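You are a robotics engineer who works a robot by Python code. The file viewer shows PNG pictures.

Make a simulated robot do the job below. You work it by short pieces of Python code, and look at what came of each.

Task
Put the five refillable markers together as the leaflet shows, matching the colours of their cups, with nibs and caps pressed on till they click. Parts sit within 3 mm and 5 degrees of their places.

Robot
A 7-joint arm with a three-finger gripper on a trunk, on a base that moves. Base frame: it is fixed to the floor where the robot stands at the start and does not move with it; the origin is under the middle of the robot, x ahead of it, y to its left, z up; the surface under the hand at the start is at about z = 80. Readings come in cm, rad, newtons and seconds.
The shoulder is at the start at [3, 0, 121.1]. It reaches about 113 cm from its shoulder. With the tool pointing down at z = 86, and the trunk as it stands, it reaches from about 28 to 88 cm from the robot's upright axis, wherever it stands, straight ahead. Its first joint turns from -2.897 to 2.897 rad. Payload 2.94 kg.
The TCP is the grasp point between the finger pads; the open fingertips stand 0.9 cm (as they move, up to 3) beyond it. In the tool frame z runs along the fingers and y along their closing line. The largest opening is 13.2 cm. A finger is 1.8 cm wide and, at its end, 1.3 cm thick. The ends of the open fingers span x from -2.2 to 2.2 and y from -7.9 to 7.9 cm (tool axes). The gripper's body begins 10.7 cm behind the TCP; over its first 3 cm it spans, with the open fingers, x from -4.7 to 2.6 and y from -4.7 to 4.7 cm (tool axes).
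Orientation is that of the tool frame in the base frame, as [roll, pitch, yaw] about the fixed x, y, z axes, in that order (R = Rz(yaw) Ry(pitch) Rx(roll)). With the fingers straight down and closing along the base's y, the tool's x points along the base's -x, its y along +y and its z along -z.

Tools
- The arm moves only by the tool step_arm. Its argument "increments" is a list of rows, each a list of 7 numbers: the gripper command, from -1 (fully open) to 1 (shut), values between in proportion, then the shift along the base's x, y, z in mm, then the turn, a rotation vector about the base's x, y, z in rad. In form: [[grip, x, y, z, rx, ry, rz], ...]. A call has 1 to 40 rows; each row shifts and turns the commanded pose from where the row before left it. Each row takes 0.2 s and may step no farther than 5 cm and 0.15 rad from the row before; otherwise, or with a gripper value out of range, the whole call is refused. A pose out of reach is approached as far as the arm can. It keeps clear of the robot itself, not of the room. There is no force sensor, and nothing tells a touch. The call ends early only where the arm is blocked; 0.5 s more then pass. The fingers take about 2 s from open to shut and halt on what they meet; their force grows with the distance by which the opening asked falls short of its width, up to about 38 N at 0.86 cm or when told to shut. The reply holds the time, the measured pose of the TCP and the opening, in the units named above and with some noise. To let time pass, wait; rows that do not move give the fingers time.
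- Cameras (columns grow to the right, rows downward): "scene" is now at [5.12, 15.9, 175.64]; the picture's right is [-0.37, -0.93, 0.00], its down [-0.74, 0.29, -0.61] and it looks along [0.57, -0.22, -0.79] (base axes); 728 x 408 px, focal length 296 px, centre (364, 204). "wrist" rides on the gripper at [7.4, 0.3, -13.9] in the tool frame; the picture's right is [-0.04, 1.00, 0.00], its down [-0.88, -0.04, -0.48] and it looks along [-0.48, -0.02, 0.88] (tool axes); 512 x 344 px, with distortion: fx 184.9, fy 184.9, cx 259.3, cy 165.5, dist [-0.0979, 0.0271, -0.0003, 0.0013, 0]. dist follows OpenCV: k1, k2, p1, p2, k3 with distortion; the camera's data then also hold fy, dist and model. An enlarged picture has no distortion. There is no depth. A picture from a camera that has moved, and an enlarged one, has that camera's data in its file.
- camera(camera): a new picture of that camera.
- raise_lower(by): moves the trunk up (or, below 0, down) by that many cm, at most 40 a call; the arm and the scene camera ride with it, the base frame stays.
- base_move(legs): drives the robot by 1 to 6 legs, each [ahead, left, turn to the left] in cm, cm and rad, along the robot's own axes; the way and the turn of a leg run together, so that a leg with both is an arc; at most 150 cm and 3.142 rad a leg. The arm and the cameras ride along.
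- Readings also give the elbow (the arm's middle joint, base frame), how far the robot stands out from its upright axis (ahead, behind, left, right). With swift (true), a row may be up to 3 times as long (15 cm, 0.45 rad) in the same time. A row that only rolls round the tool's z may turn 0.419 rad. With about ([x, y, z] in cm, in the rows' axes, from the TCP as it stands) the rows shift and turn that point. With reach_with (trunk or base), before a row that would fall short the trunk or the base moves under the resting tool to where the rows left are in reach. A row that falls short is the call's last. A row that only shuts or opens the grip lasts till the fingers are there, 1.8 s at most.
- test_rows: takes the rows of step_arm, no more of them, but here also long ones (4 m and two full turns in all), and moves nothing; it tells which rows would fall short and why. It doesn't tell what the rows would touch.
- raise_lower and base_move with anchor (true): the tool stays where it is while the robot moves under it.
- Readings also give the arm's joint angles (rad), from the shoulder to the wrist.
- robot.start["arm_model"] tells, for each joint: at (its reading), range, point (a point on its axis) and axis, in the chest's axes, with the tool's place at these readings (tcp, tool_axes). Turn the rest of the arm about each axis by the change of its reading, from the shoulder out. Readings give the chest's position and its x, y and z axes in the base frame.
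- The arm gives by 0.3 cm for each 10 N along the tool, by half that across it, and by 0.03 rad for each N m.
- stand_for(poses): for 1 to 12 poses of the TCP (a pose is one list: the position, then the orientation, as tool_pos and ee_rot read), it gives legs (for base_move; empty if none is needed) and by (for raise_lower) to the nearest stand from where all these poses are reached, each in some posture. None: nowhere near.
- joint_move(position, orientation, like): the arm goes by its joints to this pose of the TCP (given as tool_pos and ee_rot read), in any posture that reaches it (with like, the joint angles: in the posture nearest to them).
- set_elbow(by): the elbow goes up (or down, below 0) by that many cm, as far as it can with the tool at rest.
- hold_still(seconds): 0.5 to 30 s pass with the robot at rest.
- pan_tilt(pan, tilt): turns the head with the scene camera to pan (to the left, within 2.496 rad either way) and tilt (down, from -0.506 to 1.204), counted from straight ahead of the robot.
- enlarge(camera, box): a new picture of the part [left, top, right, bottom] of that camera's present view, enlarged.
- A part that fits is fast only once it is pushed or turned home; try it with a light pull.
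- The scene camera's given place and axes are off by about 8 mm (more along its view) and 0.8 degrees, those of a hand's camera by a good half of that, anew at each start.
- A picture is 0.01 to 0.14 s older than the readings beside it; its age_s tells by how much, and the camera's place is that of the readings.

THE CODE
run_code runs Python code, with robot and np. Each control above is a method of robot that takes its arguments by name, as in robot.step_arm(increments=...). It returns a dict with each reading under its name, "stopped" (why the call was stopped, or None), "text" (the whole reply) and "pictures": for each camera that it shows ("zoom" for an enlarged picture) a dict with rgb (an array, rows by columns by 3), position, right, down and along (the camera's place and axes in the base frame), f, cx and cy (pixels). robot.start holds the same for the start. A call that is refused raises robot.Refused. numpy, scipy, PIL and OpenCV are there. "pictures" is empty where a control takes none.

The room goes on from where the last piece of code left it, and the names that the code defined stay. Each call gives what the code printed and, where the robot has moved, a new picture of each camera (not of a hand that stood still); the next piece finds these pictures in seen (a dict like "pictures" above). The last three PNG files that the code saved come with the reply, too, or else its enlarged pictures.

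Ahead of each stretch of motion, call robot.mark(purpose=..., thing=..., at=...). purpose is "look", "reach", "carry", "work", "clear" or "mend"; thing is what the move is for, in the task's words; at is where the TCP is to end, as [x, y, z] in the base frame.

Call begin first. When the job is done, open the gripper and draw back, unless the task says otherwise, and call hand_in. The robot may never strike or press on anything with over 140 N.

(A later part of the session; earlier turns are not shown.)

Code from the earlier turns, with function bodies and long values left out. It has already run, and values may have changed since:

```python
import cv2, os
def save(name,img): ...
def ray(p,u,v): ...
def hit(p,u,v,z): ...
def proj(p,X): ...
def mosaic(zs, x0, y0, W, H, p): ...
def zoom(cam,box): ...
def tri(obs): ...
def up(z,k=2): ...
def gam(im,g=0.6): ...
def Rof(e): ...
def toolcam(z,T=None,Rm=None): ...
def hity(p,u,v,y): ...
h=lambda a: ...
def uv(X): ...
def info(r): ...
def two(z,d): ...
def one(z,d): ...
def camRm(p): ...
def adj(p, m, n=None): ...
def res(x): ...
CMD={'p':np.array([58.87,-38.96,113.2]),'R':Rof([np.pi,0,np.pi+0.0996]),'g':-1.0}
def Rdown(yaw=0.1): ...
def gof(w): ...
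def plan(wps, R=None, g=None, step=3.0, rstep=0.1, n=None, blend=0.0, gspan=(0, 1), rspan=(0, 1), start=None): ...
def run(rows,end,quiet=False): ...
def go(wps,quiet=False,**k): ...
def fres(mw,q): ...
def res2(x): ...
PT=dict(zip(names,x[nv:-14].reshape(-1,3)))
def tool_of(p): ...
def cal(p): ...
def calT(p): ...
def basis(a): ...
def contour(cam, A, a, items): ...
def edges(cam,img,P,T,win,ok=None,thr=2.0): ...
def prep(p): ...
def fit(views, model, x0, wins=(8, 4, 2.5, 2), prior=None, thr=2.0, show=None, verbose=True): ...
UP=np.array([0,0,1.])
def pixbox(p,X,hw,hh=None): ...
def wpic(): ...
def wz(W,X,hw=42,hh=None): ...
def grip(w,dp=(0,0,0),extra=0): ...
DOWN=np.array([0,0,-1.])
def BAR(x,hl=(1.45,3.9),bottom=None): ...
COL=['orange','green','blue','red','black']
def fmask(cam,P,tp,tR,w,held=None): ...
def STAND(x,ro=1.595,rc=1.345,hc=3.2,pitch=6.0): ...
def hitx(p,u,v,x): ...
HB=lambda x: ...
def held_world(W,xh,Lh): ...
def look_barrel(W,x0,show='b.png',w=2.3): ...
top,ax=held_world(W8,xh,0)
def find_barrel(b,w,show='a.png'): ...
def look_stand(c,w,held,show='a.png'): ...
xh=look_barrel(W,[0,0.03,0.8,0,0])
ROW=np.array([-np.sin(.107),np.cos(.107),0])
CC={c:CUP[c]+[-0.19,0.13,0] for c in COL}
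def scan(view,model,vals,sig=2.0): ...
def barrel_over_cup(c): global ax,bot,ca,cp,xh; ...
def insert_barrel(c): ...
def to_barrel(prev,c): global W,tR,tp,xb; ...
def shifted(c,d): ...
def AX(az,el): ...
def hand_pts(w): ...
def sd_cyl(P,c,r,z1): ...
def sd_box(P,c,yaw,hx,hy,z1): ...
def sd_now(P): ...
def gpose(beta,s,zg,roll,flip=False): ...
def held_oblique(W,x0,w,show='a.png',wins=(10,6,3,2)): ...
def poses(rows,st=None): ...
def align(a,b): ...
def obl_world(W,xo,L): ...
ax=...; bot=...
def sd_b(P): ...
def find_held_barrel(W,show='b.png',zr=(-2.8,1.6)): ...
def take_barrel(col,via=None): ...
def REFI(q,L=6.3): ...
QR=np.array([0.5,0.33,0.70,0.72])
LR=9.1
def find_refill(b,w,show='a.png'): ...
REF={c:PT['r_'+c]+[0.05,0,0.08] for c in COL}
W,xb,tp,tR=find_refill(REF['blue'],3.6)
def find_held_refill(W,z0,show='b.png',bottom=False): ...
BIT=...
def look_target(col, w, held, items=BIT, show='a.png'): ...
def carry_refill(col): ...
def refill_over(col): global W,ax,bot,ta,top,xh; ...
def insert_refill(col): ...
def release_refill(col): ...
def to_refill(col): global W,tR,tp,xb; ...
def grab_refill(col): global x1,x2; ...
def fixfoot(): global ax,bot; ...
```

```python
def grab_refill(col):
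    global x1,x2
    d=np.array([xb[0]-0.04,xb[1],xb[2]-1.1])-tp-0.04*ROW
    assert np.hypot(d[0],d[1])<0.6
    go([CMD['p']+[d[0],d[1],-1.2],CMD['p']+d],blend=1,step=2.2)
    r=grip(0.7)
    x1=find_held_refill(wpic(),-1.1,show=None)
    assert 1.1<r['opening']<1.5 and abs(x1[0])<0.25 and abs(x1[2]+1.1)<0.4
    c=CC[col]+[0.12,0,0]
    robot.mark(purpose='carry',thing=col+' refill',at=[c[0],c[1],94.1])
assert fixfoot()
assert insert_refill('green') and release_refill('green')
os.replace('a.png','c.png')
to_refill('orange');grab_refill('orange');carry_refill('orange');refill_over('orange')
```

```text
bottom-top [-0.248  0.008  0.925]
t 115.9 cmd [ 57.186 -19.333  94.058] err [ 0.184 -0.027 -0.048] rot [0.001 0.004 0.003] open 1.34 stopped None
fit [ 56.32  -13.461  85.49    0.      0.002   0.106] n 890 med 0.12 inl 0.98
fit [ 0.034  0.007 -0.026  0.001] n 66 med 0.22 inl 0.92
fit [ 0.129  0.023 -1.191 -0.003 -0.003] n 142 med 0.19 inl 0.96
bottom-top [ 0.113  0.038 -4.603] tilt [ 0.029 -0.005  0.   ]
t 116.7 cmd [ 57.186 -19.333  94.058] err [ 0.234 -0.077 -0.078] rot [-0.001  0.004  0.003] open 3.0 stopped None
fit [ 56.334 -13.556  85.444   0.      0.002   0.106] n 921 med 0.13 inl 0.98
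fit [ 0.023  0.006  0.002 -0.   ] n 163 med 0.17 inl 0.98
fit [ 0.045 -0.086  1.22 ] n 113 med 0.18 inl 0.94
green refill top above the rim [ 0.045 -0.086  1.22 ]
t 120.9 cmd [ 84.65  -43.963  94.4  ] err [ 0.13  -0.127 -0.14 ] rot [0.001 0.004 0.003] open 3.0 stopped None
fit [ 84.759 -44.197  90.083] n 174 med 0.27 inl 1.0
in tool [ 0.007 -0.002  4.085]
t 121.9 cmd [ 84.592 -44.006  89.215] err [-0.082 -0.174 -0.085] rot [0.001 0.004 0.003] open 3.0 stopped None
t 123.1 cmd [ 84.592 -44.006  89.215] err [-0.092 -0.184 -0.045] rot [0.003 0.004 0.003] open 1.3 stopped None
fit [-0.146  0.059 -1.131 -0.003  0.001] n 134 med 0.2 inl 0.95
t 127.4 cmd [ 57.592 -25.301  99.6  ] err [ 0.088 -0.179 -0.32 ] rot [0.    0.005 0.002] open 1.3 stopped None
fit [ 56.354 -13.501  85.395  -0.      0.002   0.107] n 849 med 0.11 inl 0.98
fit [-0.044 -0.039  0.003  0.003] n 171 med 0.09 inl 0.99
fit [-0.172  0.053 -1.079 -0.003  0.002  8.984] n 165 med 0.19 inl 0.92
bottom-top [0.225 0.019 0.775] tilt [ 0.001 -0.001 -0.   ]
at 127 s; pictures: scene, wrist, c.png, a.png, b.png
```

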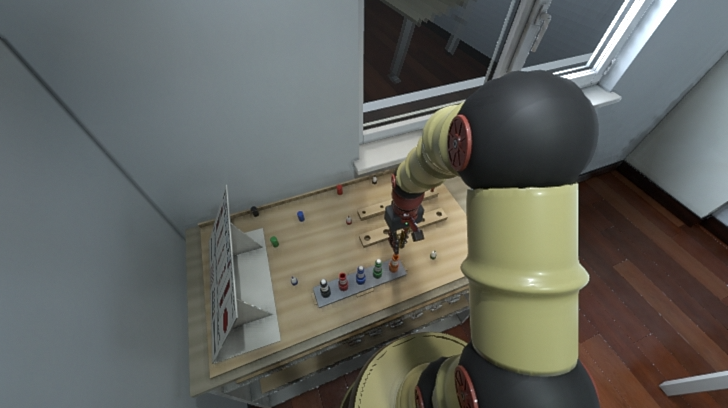

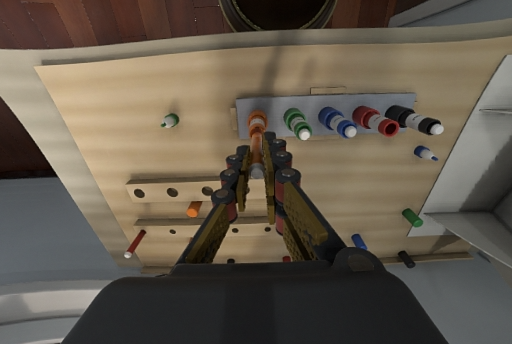

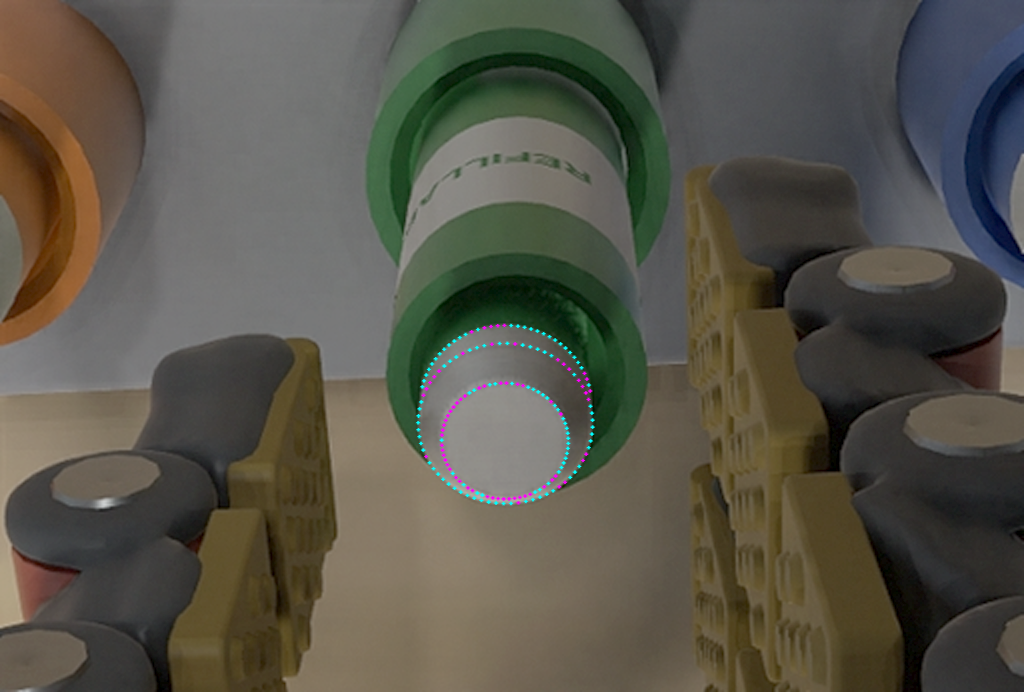

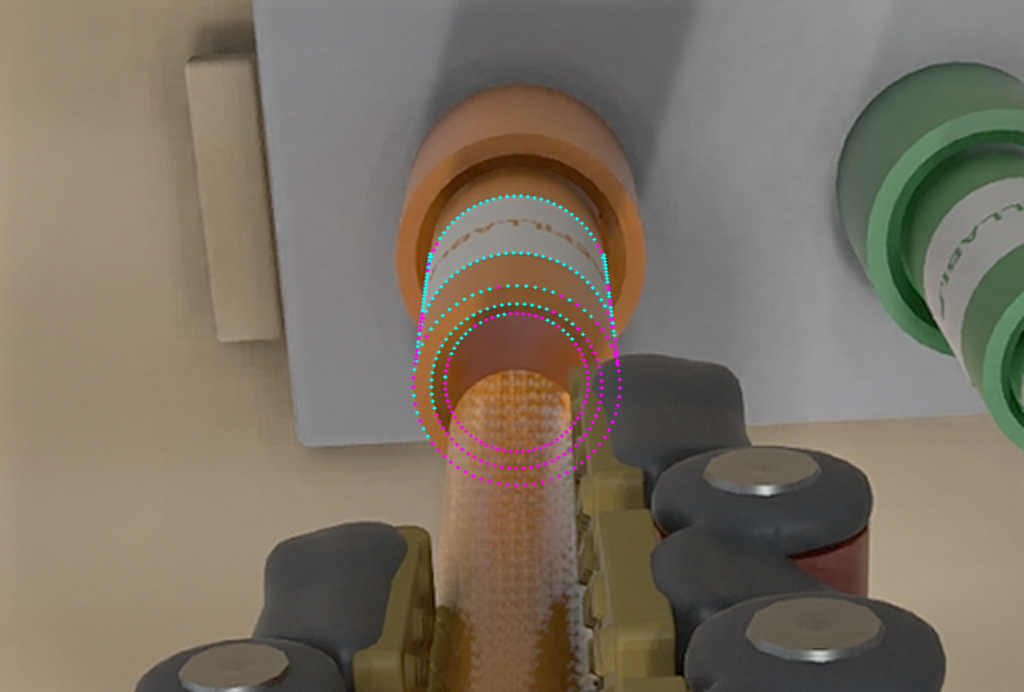

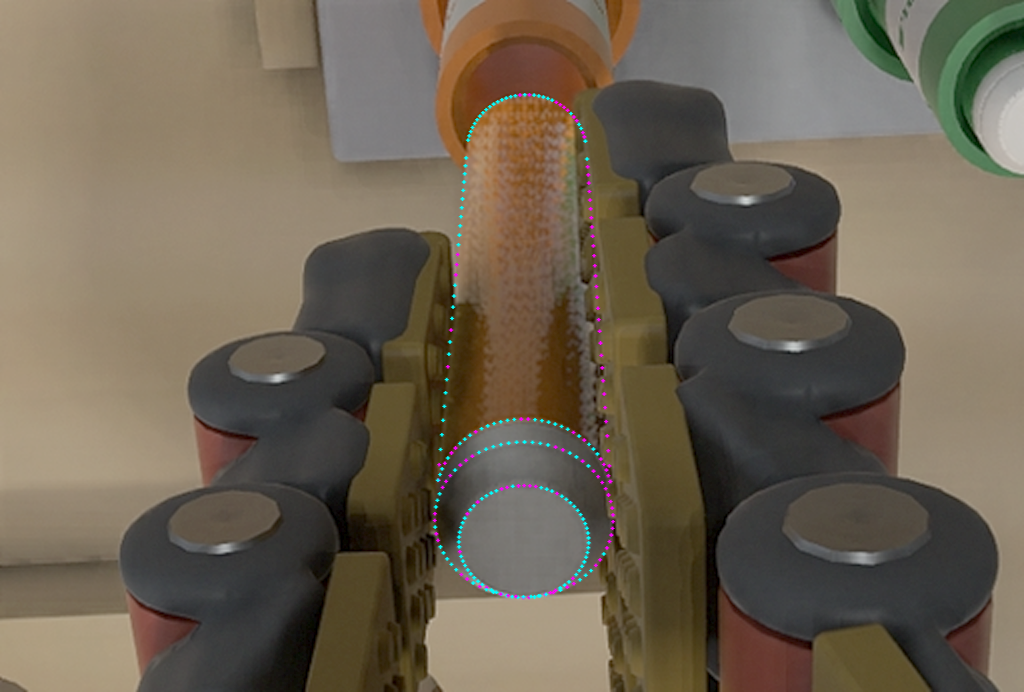

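```python
def fixfoot():
    global bot,ax
    x=xh.copy();x[3]-=(x[5]-8.9)*0.3/9;bot,ax=held_world(W,x,LR);print('bottom-top',bot-top)
    return np.hypot(*(bot-top)[:2])<0.5 and 0.5<(bot-top)[2]<1.6 and abs(xh[5]-8.9)<0.5
def grab_refill(col):
    global x1,x2
    d=np.array([xb[0]+0.03,xb[1],xb[2]-1.1])-tp-0.04*ROW
    assert np.hypot(d[0],d[1])<0.6
    go([CMD['p']+[d[0],d[1],-1.2],CMD['p']+d],blend=1,step=2.2)
    r=grip(0.7)
    x1=find_held_refill(wpic(),-1.1,show=None)
    assert 1.1<r['opening']<1.5 and abs(x1[0])<0.25 and abs(x1[2]+1.1)<0.4
    c=CC[col]+[0.12,0,0]
    robot.mark(purpose='carry',thing=col+' refill',at=[c[0],c[1],94.1])
assert fixfoot()
assert insert_refill('orange') and release_refill('orange')
os.replace('a.png','c.png')
to_refill('red');grab_refill('red');carry_refill('red');refill_over('red')
```

```text
bottom-top [0.2   0.017 0.775]
t 129.3 cmd [ 57.383 -25.316  94.103] err [ 0.077 -0.124 -0.173] rot [0.001 0.    0.002] open 1.3 stopped None
fit [ 56.387 -13.54   85.411  -0.001   0.002   0.106] n 718 med 0.12 inl 0.98
fit [-0.042 -0.052  0.003  0.001] n 71 med 0.08 inl 1.0
fit [-0.208  0.052 -1.01  -0.003  0.003] n 134 med 0.18 inl 0.93
bottom-top [ 0.074 -0.01  -4.765] tilt [-0.003  0.003 -0.   ]
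t 130.2 cmd [ 57.383 -25.316  94.103] err [ 0.037 -0.174 -0.203] rot [0.001 0.    0.002] open 2.97 stopped None
fit [ 56.4   -13.541  85.387  -0.002   0.002   0.106] n 795 med 0.12 inl 0.97
fit [-0.042 -0.05   0.003  0.001] n 162 med 0.13 inl 0.98
fit [-0.032  0.021  1.251] n 110 med 0.24 inl 0.96
orange refill top above the rim [-0.032  0.021  1.251]
t 134.6 cmd [ 85.474 -51.399  94.4  ] err [ 0.026 -0.251 -0.05 ] rot [0.002 0.    0.002] open 2.97 stopped None
fit [ 85.474 -51.589  90.104] n 162 med 0.16 inl 0.99
in tool [-0.054  0.053  4.251]
t 136.1 cmd [ 85.551 -51.377  89.049] err [ 0.029 -0.153 -0.099] rot [0.001 0.002 0.002] open 2.97 stopped None
t 137.5 cmd [ 85.551 -51.377  89.049] err [ 0.119 -0.133 -0.209] rot [0.003 0.003 0.002] open 1.31 stopped None
fit [ 0.111  0.062 -1.279 -0.003  0.006] n 125 med 0.21 inl 0.94
t 143.2 cmd [55.669 -7.404 99.6  ] err [ 0.101 -0.156 -0.26 ] rot [0.002 0.003 0.002] open 1.31 stopped None
fit [ 56.256 -13.443  85.416  -0.002   0.002   0.108] n 950 med 0.12 inl 0.98
fit [ 0.016 -0.065  0.005  0.   ] n 179 med 0.14 inl 0.96
fit [ 0.039  0.059 -1.165 -0.003  0.008  9.145] n 182 med 0.11 inl 0.96
bottom-top [-0.066 -0.005  0.844] tilt [-0.     0.007 -0.   ]
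at 143 s; pictures: scene, wrist, c.png, a.png, b.png
```

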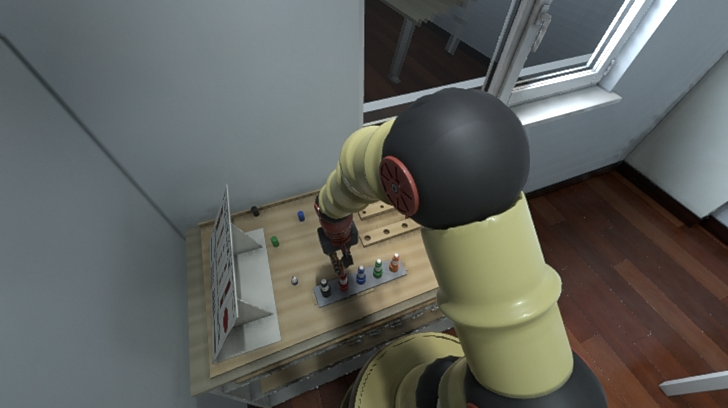

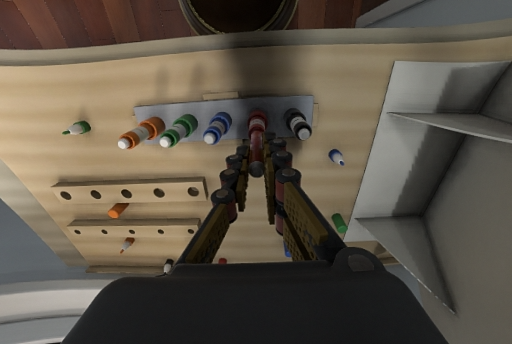

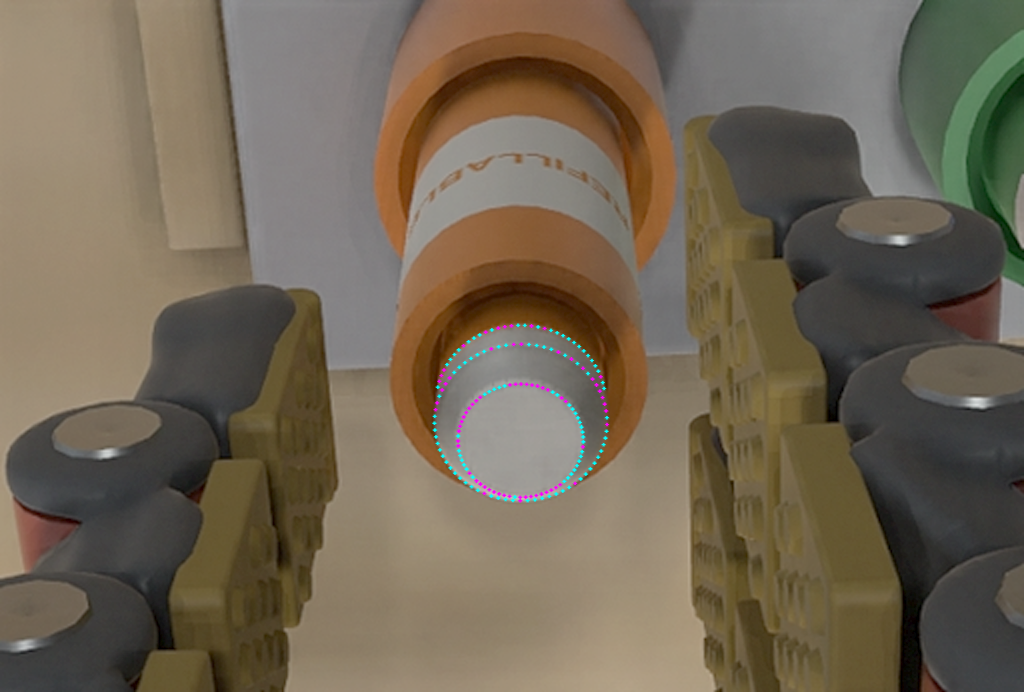

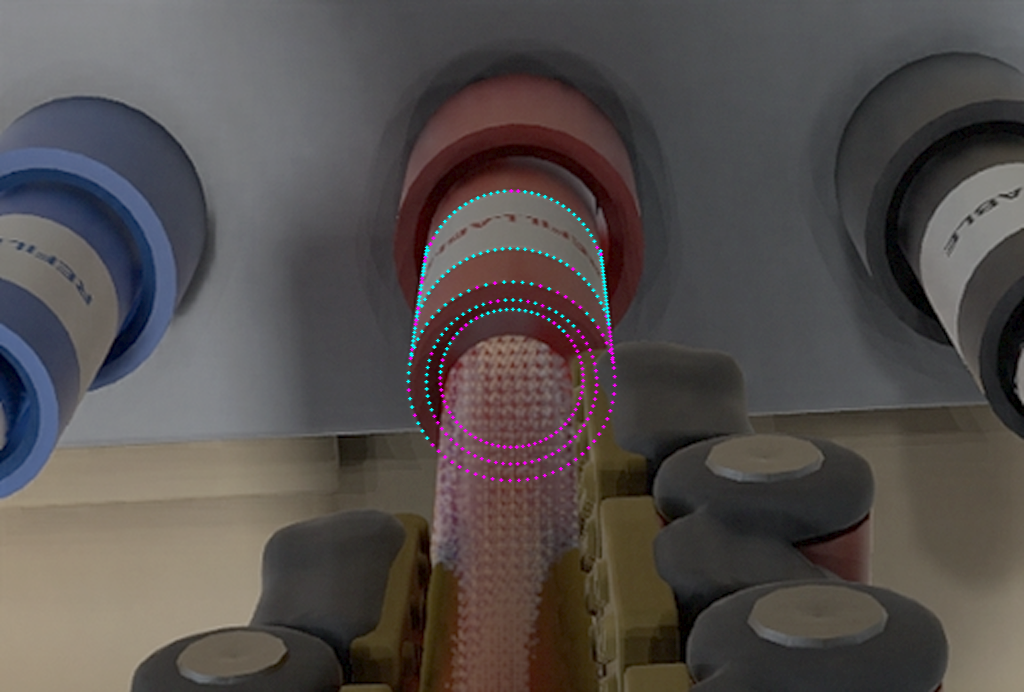

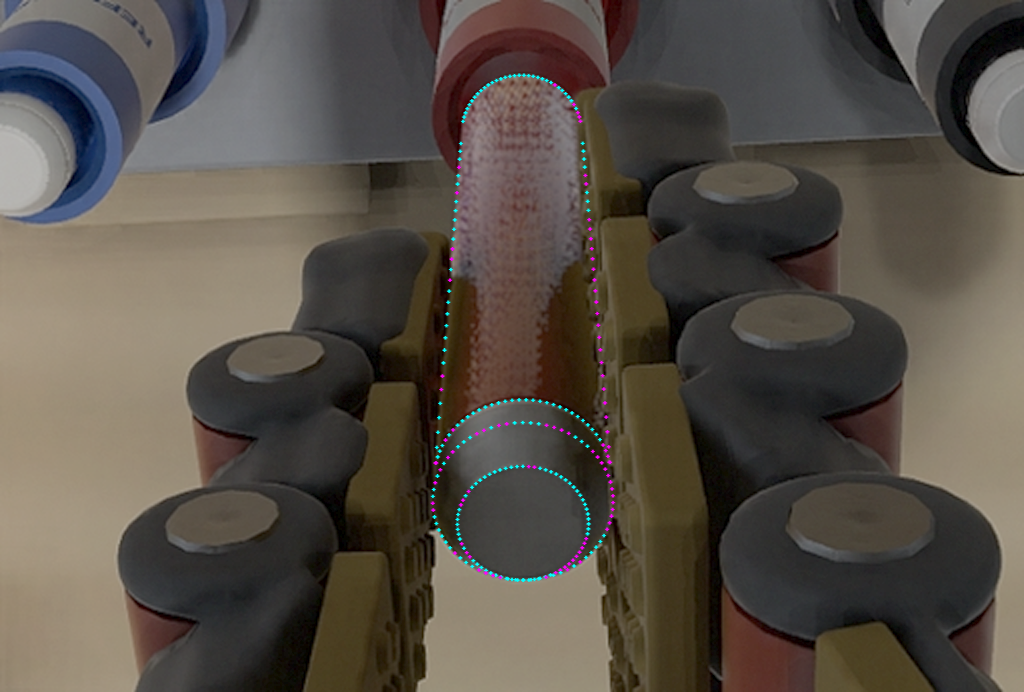

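```python
assert fixfoot()
assert insert_refill('red') and release_refill('red')
NIB={c:PT['n_'+c]+[0.05,0,0] for c in COL}
W=wpic();tp,tR=tool_of(W)
zn1=wz(W,NIB['blue']-[0,0,2],36,24);zn2=wz(W,NIB['green']-[0,0,2],30,20)
save('b.png',gam(up(zn1),.7));save('c.png',gam(up(zn2),.7))
```

```text
bottom-top [-0.14  -0.013  0.845]
t 145.0 cmd [55.79  -7.409 94.122] err [ 0.07  -0.101 -0.162] rot [0.002 0.003 0.002] open 1.31 stopped None
fit [ 56.209 -13.496  85.313  -0.003   0.002   0.107] n 934 med 0.11 inl 0.98
fit [ 0.007 -0.076  0.001  0.002] n 97 med 0.14 inl 0.99
fit [ 0.001  0.054 -1.096 -0.003  0.008] n 147 med 0.17 inl 0.97
bottom-top [ 0.146 -0.046 -4.768] tilt [ 0.002  0.006 -0.   ]
t 146.0 cmd [55.79  -7.409 94.122] err [ 0.11  -0.011 -0.182] rot [0.002 0.005 0.002] open 3.0 stopped None
fit [ 56.32  -13.419  85.344  -0.001   0.002   0.107] n 932 med 0.11 inl 0.98
fit [ 0.005 -0.068  0.003  0.001] n 162 med 0.16 inl 0.98
fit [0.067 0.043 1.223] n 143 med 0.19 inl 0.97
red refill top above the rim [0.067 0.043 1.223]
at 146 s; pictures: scene, wrist, a.png, b.png, c.png
```

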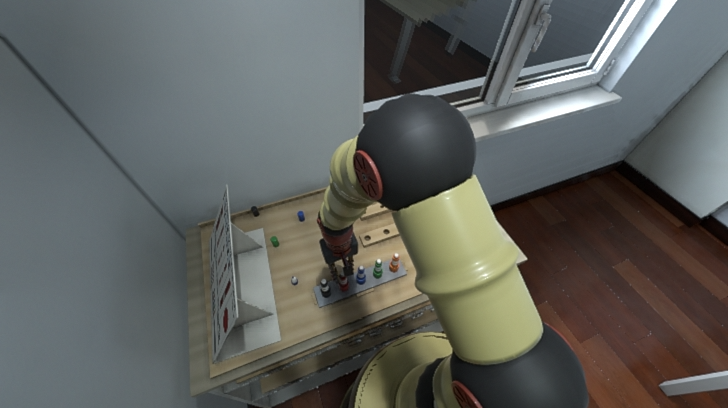

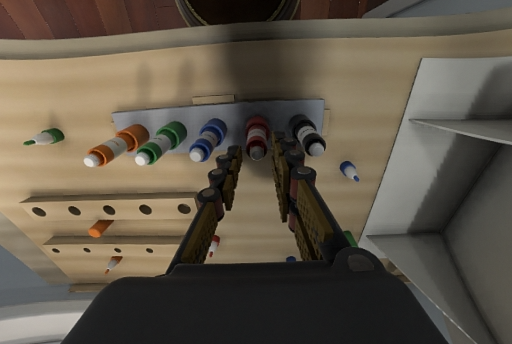

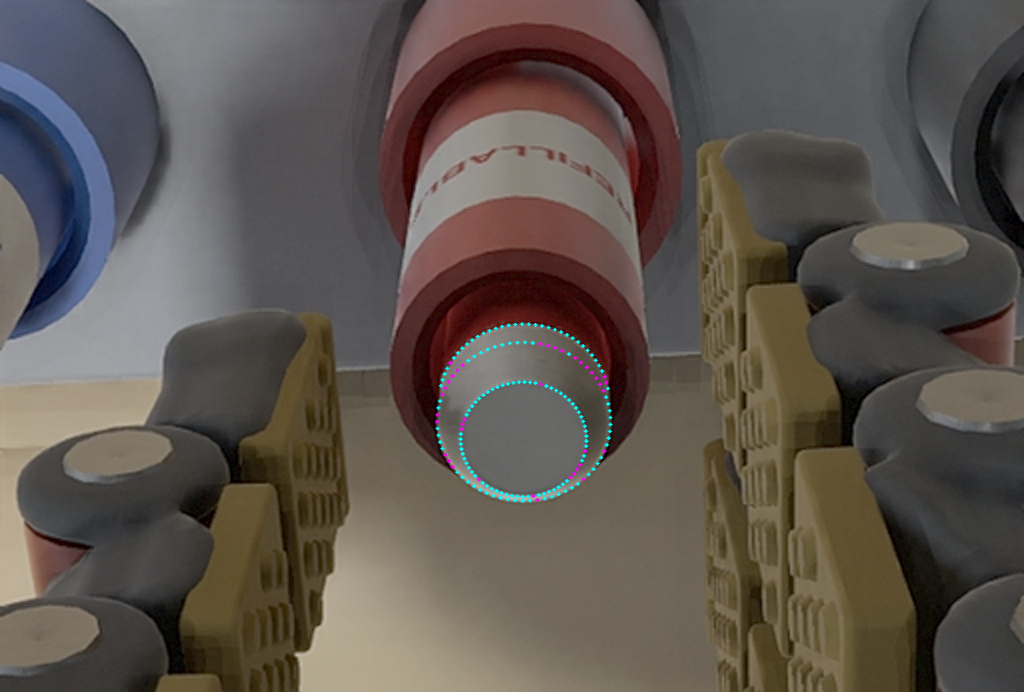

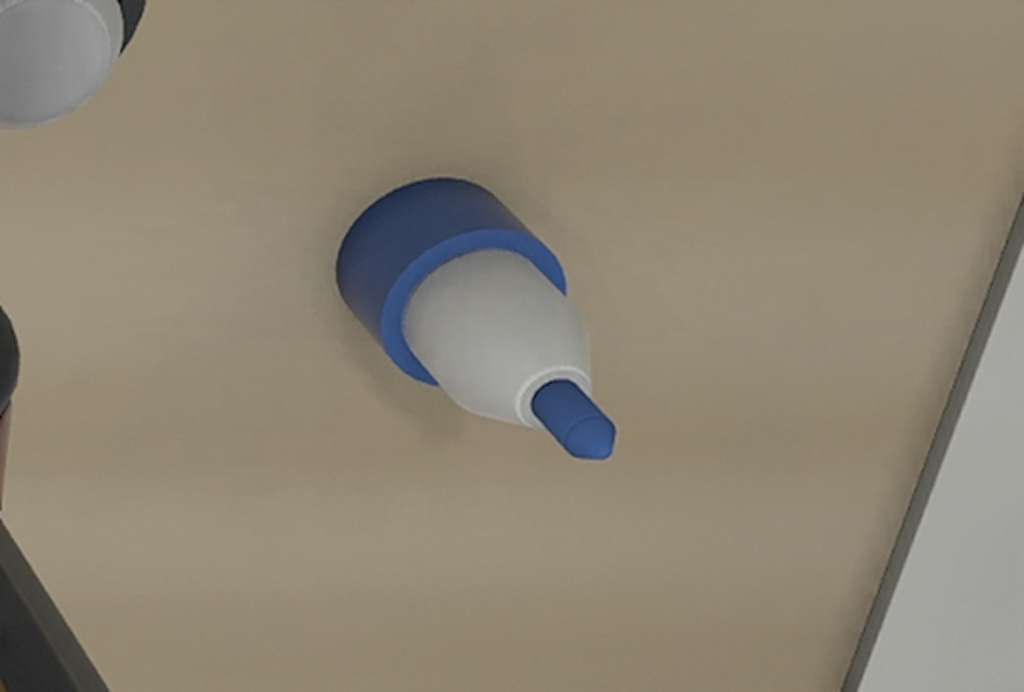

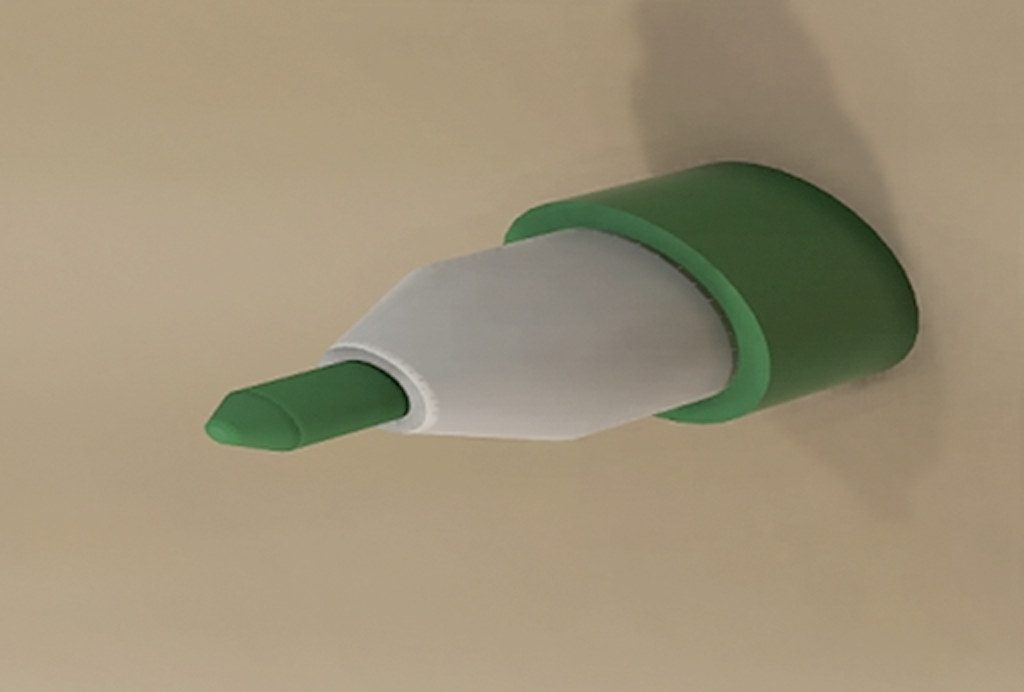

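```python
ZT=80.97
def NIBI(q): 
    rc,hc,rw,hs,rs,ht,rt,rp,hp=q
    return [('c',0,rc,'front'),('c',hc,rc,'front'),('s',.1,hc-.1,rc,rc),('c',hc,rw,'front'),('s',hc+.6,hs-.05,rw+(rs-rw)*.6/(hs-hc),rs),('s',hs+.1,ht-.1,rs+(rt-rs)*.1/(ht-hs),rt-(rt-rs)*.1/(ht-hs)),('c',ht,rp,'front'),('s',ht+.3,hp,rp,rp)]
c1,c2=cal(zn1),cal(zn2)
a1=hit(c1,478/2,305/2,ZT+1.4);a2=hit(c2,637/2,312/2,ZT+1.4);print(a1,a2,NIB)
q0=np.array([1.1,1.4,.87,2.5,.8,3.4,.42,.28,4.1])
xn=fit([(c1,None)],lambda x:[([x[0],x[1],ZT],UP,NIBI(x[2:]))],np.r_[a1[:2],q0],wins=(10,6,3,2),show='a.png',thr=1,prior=lambda x:(x[2:]-q0)/0.2)
xn2=fit([(c2,None)],lambda x:[([x[0],x[1],ZT],UP,NIBI(x[2:]))],np.r_[a2[:2],xn[2:]],wins=(10,6,3,2),show='b.png',thr=1,prior=lambda x:(x[2:]-q0)/0.2)
```

```text
[61.8    7.962 82.37 ] [ 58.6   -40.541  82.37 ] {'orange': array([ 89.536, -40.104,  85.421]), 'green': array([ 58.616, -40.636,  85.422]), 'blue': array([61.819,  7.823, 85.423]), 'red': array([ 80.686, -15.378,  85.426]), 'black': array([ 97.952, -30.781,  85.422])}
Traceback (most recent call last):
  File "code59", line 8, in <module>
    xn=fit([(c1,None)],lambda x:[([x[0],x[1],ZT],UP,NIBI(x[2:]))],np.r_[a1[:2],q0],wins=(10,6,3,2),show='a.png',thr=1,prior=lambda x:(x[2:]-q0)/0.2)
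  File "code21", line 56, in fit
    s=least_squares(rs,x,loss='cauchy',f_scale=max(0.5,win/4),diff_step=None,x_scale='jac');x=s.x
  File "code21", line 54, in rs
    o=[(((proj(c,cont(c,y)[0])-E)*Nn).sum(1))[g] for (c,_),(E,Nn,g,b) in zip(views,D)]
          ~~~~~~~~~~~~~~~~~~~~^~
ValueError: operands could not be broadcast together with shapes (214,2) (198,2)
at 146 s; pictures: none, as the robot has not moved
```

```python
def contour(cam,A,a,items):
    e1,e2,a=basis(np.array(a,float));A=np.array(A,float);o=np.array(cam['position'])-A
    ox,oy=o@e1,o@e2;phi=np.arctan2(oy,ox);D=np.hypot(ox,oy);P=[];T=[];I=[]
    for j,it in enumerate(items):
        if it[0]=='c':
            _,hh,r,mode=it[:4];al=np.arccos(min(1,r/D))
            t={'all':np.linspace(0,2*np.pi,72,endpoint=False),'front':np.linspace(-al*.92,al*.92,36),'back':np.linspace(al,2*np.pi-al,44),'far':np.linspace(np.pi-1.1,np.pi+1.1,26),'wide':np.linspace(-1.9,1.9,48)}[mode]+phi
            P.append(A+hh*a+r*(np.outer(np.cos(t),e1)+np.outer(np.sin(t),e2)));T.append(np.outer(-np.sin(t),e1)+np.outer(np.cos(t),e2));I+=[j]*len(t)
        else:
            _,h0,h1,r0,r1=it[:5];n=it[5] if len(it)>5 else 24
            for sg in (-1,1):
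                hh=np.linspace(h0,h1,n);rr=np.linspace(r0,r1,n);k=(r1-r0)/(h1-h0)
                t=phi+sg*np.arccos(np.clip((r0+k*(o@a-h0))/D,-1,1));d=np.cos(t)*e1+np.sin(t)*e2
                P.append(A+np.outer(hh,a)+np.outer(rr,d));T.append(np.tile(a+k*d,(n,1)));I+=[j]*n
    return np.vstack(P),np.vstack(T),np.array(I)
def NIBI(q): 
    rc,hc,rw,hs,rs,ht,rt,rp,hp=q
    return [('c',0,rc,'front'),('c',hc,rc,'wide'),('s',.1,hc-.1,rc,rc,8),('c',hc,rw,'front'),('s',hc+.6,hs-.05,rw+(rs-rw)*.6/(hs-hc),rs,8),('s',hs+.1,ht-.1,rs+(rt-rs)*.1/(ht-hs),rt-(rt-rs)*.1/(ht-hs),8),('c',ht,rp,'front'),('s',ht+.3,hp,rp,rp,8)]
xn=fit([(c1,None)],lambda x:[([x[0],x[1],ZT],UP,NIBI(x[2:]))],np.r_[a1[:2],q0],wins=(10,6,3,2),show='a.png',thr=1,prior=lambda x:(x[2:]-q0)/0.2)
xn2=fit([(c2,None)],lambda x:[([x[0],x[1],ZT],UP,NIBI(x[2:]))],np.r_[a2[:2],xn[2:]],wins=(10,6,3,2),show='b.png',thr=1,prior=lambda x:(x[2:]-q0)/0.2)
```

```text
fit [61.873  7.927  1.094  1.393  0.84   2.5    0.849  3.498  0.394  0.276  4.1  ] n 197 med 0.07 inl 0.95
fit [ 58.632 -40.56    1.094   1.394   0.778   2.481   0.859   3.497   0.402   0.277   4.1  ] n 201 med 0.1 inl 0.98
at 146 s; pictures: a.png, b.png
```

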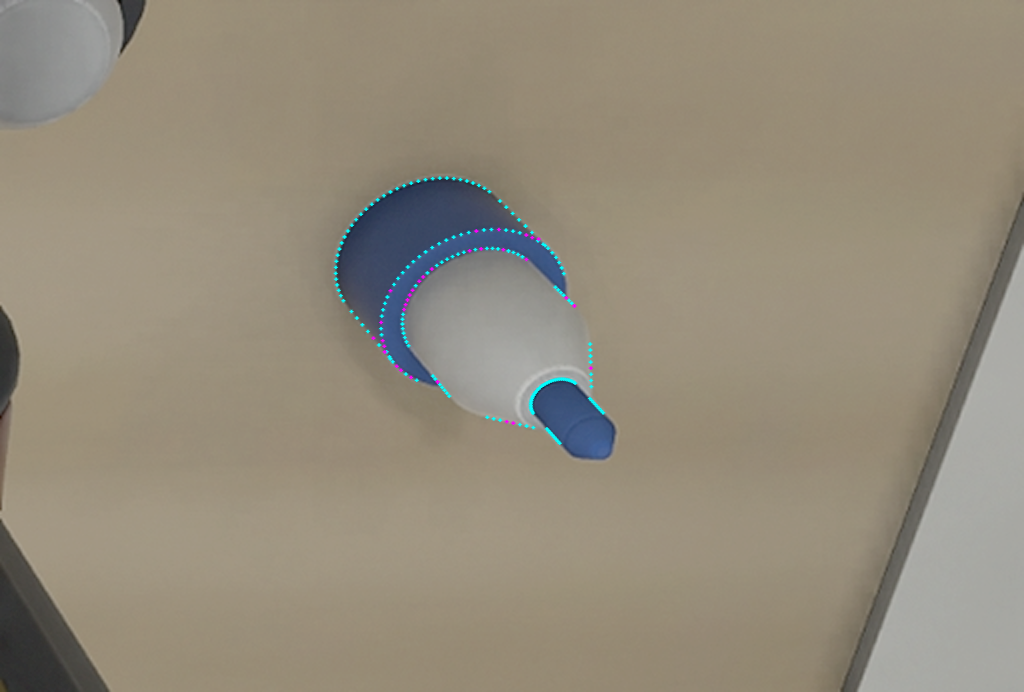

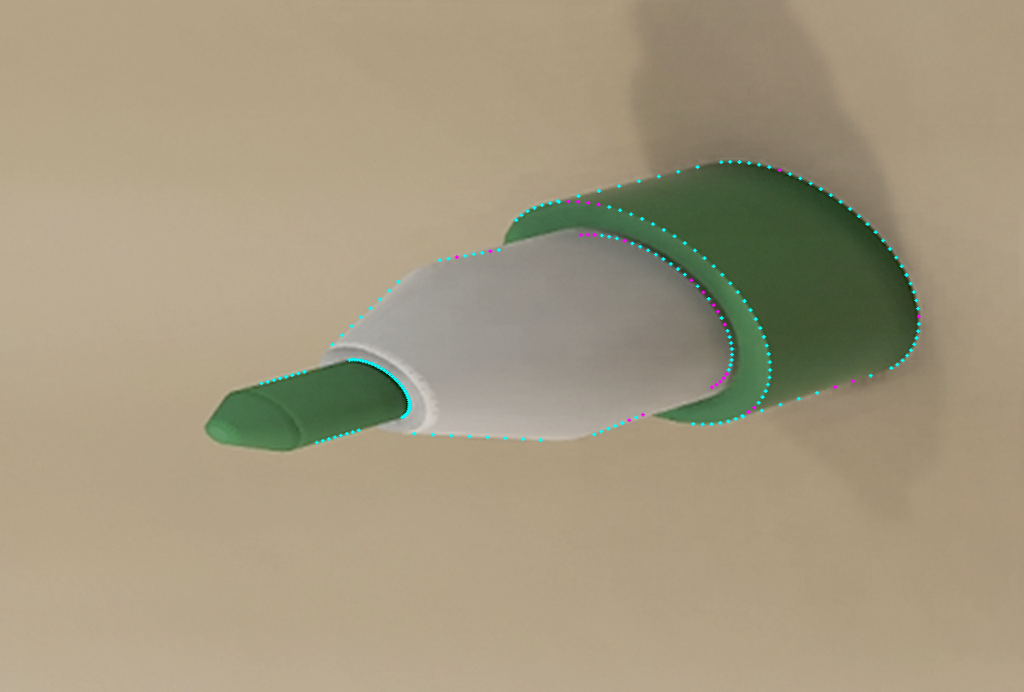

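```python
QN=np.array([1.097,1.4,.845,2.5,.85,3.5,.4,.277,4.1])
NI=NIBI(QN)
NIT=[NI[0],NI[1],NI[2],NI[3],('c',3.5,.277,'front'),('c',4.2,.277,'back'),('c',2.5,.85,'far')]
NIB['blue'][:2]=[61.87,7.9];NIB['green'][:2]=[58.63,-40.6]
def find_nib(col,w,show='a.png'):
    b=np.r_[NIB[col][:2],ZT];W=wpic();tp,tR=tool_of(W);z=wz(W,b+[0,0,1.8],36,24);v=[(cal(z),(tp,tR,w))]
    x0=fit(v,lambda x:[([x[0],x[1],b[2]],UP,NIT[:4])],b[:2],wins=(22,14,8,4),verbose=False,thr=1)
    x=fit(v,lambda x:[(x[:3],UP,NIT)],[x0[0],x0[1],b[2]],show=show,thr=0.8,wins=(4,2,1.5),prior=lambda x:[(x[2]-b[2])/0.1])
    print('in tool',tR.T@(x[:3]-tp));return W,x,tp,tR
def to_nib(col,via=[],zh=89.0,w=3.6):
    global W,xb,tp,tR
    b=NIB[col]+[-.08,.13,0];p=CMD['p'].copy()
    robot.mark(purpose='reach',thing=col+' nib',at=[b[0],b[1],84.2])
    go([[p[0],p[1],max(p[2]+1,99.5 if p[2]>94.5 or col!='blue' else 97.8)]]+via+[[b[0],b[1],96.0],[b[0],b[1],zh]],blend=2.2,step=3.5,g=gof(w),gspan=(0,.4))
    W,xb,tp,tR=find_nib(col,w)
to_nib('blue')
```

```text
t 148.9 cmd [61.79  8.03 89.  ] err [ 0.16 -0.02 -0.27] rot [-0.004  0.004  0.003] open 3.62 stopped None
fit [61.888  7.914 81.057] n 174 med 0.1 inl 0.98
in tool [-0.106 -0.001  7.809]
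at 149 s; pictures: scene, wrist, a.png
```

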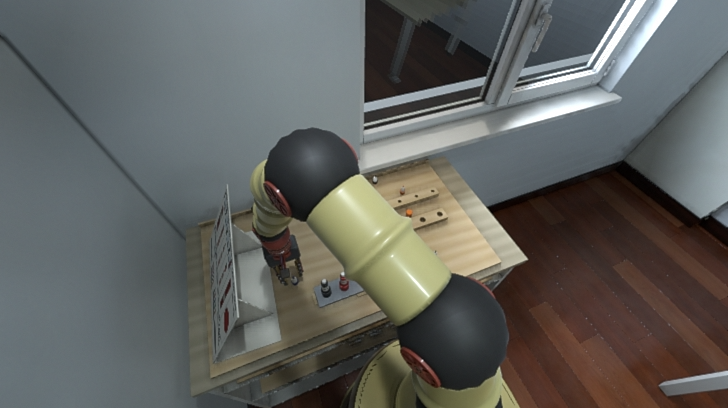

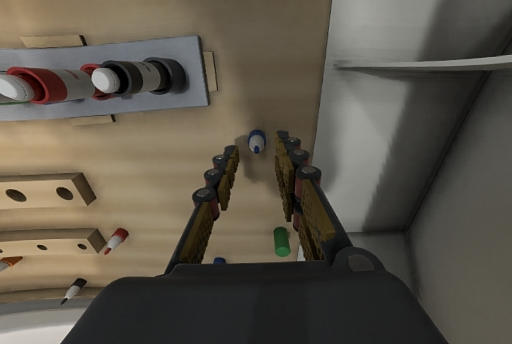

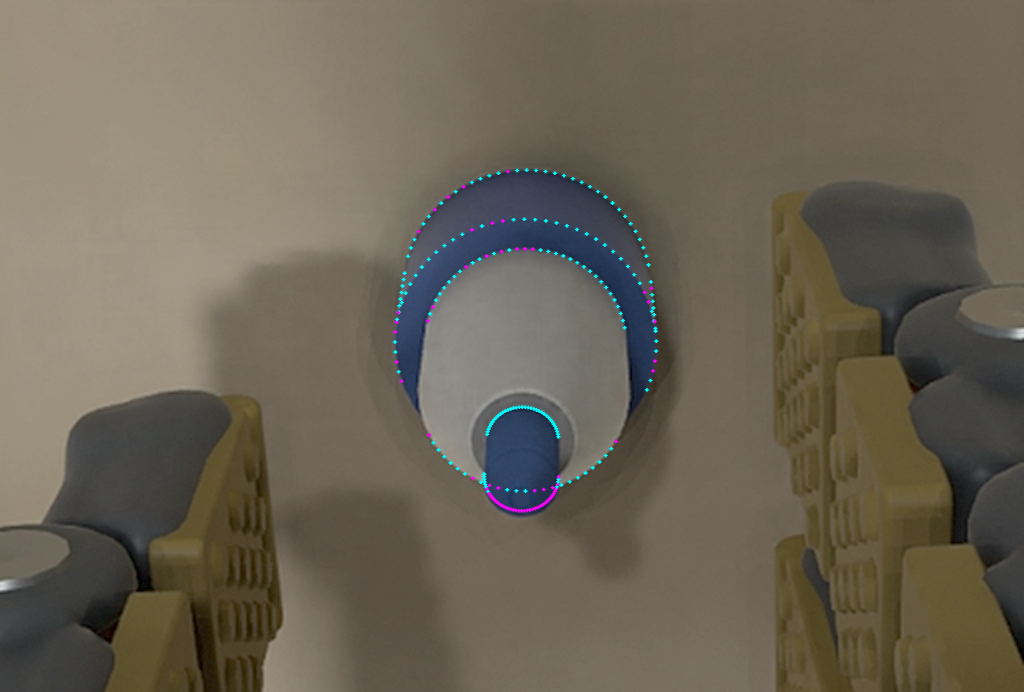

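```python
NIT=[NI[0],NI[1],NI[2],NI[3],('c',3.5,.277,'front'),('c',2.5,.85,'far')]
def down_to(base,want):
    # move so that the point 'base' (as measured with tp,tR) comes to 'want' in the tool frame
    d=np.array(base)-tR@np.array(want)-tp;p=CMD['p'].copy()
    assert np.hypot(d[0],d[1])<0.8
    return go([p+[d[0],d[1],min(-1.0,d[2]*0.3)],p+d],blend=1,step=1.8)
def held_nib(W,x0,w,show='b.png',free=True):
    tp,tR=tool_of(W);z=wz(W,tp+tR@[0,0,1.3],36,25);v=[(calT(z),(np.zeros(3),np.eye(3),w))]
    z1=scan(v[0],lambda t:[([x0[0],x0[1],t],DOWN,NIT)],np.arange(x0[2]-1.2,x0[2]+1.2,0.03))
    return fit(v,lambda x:[(x[:3],[x[3],x[4],-1],NIT)],[x0[0],x0[1],z1,0,0],show=show,thr=0.7,wins=(7,4,2.5,1.5),prior=lambda x:x[3:]/(0.03 if free else 0.002))
r=down_to(xb,[-0.04,0.03,3.25])
x0=held_nib(wpic(),[-0.04,0.03,3.25],3.6,free=False)
```

```text
t 150.8 cmd [61.849  7.985 84.441] err [ 0.101 -0.065 -0.171] rot [-0.004  0.004  0.003] open 3.62 stopped None
fit [-0.077  0.037  3.319  0.    -0.003] n 167 med 0.09 inl 0.97
at 151 s; pictures: scene, wrist, b.png
```

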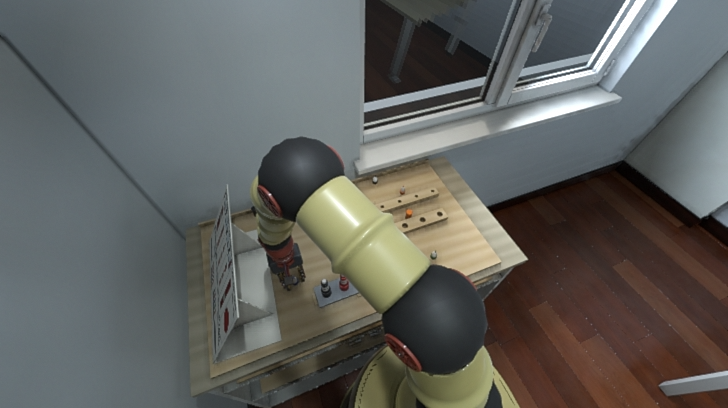

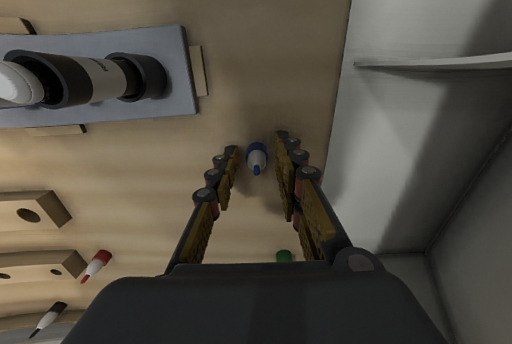

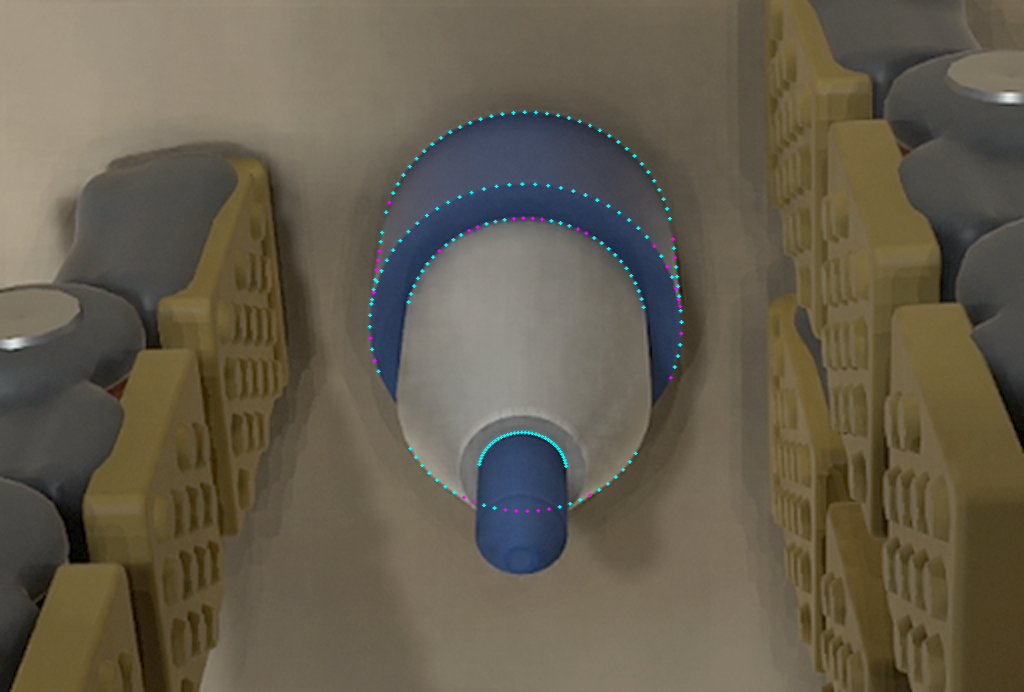

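```python
r=grip(1.35,dp=(0,0,-0.1))
x1=held_nib(wpic(),x0-[0,0,.1,0,0],2.35,show='a.png')
c=CC['blue']+[0.12,0,0]
robot.mark(purpose='carry',thing='blue nib',at=[c[0],c[1],94.0])
r=go([CMD['p']+[0,0,0.5]],n=3)
x2=held_nib(wpic(),x1,2.35,show='b.png')
```

```text
t 152.1 cmd [61.849  7.985 84.341] err [ 0.151 -0.025 -0.121] rot [0.004 0.001 0.002] open 2.08 stopped None
fit [-0.109  0.047  3.211  0.001  0.003] n 148 med 0.09 inl 0.99
t 153.0 cmd [61.849  7.985 84.841] err [ 0.061 -0.075 -0.141] rot [0.004 0.003 0.002] open 2.08 stopped None
fit [-0.11   0.047  3.213  0.     0.003] n 143 med 0.09 inl 0.99
at 153 s; pictures: scene, wrist, a.png, b.png
```

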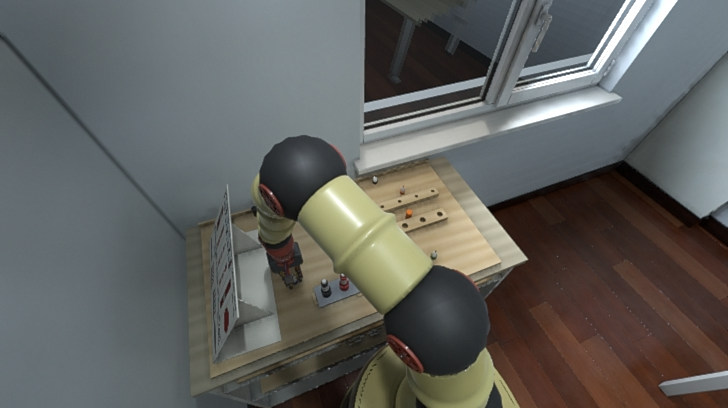

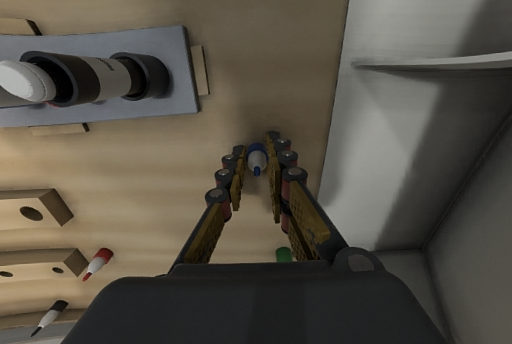

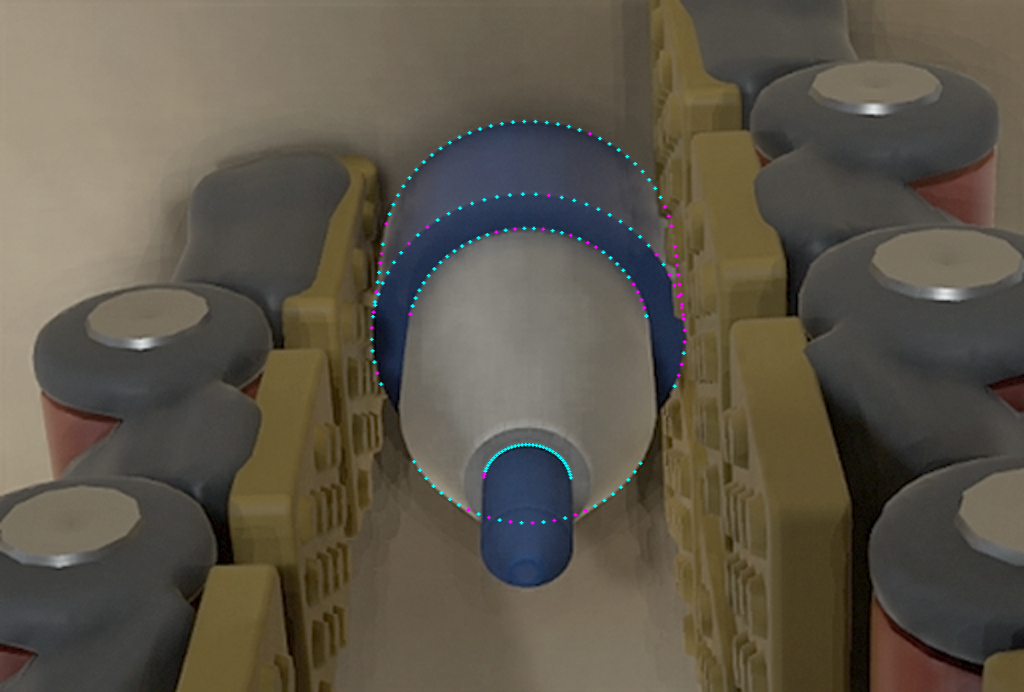

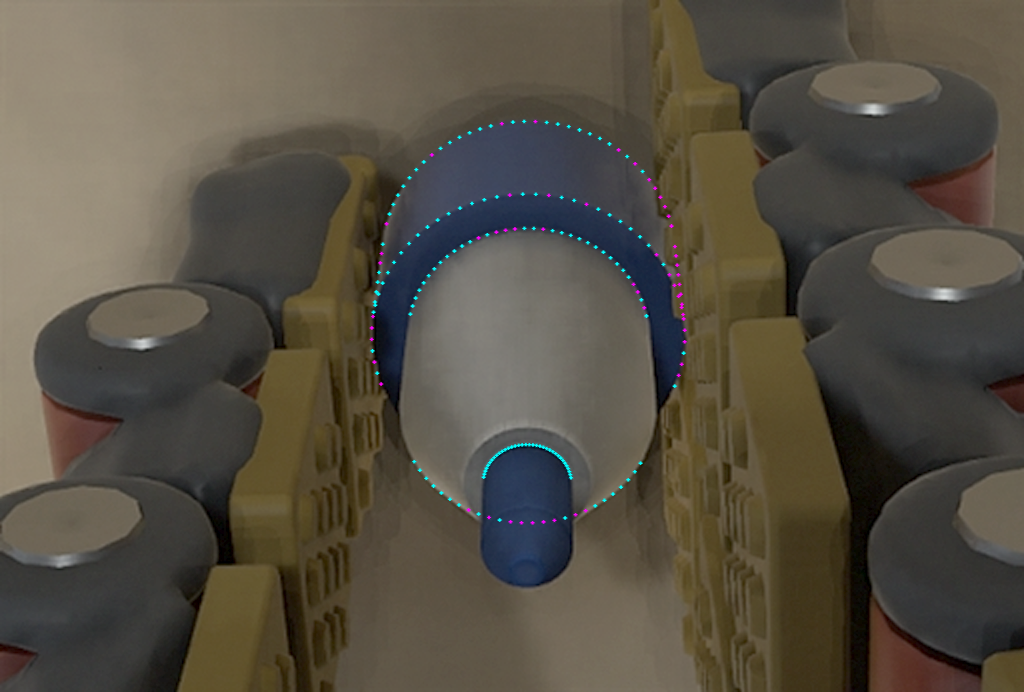

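```python
BIT2=[('c',0,1.1,'wide'),('c',-1.315,1.1,'front'),('c',-3.913,1.1,'front'),('s',-0.3,-4.8,1.1,1.1)]
def nib_over(col,x0,show=True):
    global W,top,ta,xh,bot,ax
    W,top,ta=look_target(col,2.1,(1.15,-0.5,3.3),items=BIT2,show='a.png' if show else None)
    xh=held_nib(W,x0,2.35,show='b.png' if show else None);bot,ax=held_world(W,xh,0);print('nib base - rim',bot-top,'tilt',ax-ta)
r=go([[61.3,4.5,97.7],[c[0],c[1],97.7],[c[0],c[1],96.2]],blend=3,step=3.0)
nib_over('blue',x2)
```

```text
t 156.3 cmd [ 56.31 -13.37  96.2 ] err [ 0.05 -0.05 -0.16] rot [-0.002  0.002  0.002] open 2.08 stopped None
fit [ 56.212 -13.475  85.35   -0.      0.002   0.107] n 913 med 0.13 inl 0.96
fit [-0.017 -0.027  0.003  0.003] n 113 med 0.1 inl 0.97
fit [-0.107  0.05   3.206  0.002  0.001] n 134 med 0.14 inl 0.99
nib base - rim [0.132 0.049 2.23 ] tilt [-0.006  0.001  0.   ]
at 156 s; pictures: scene, wrist, a.png, b.png
```

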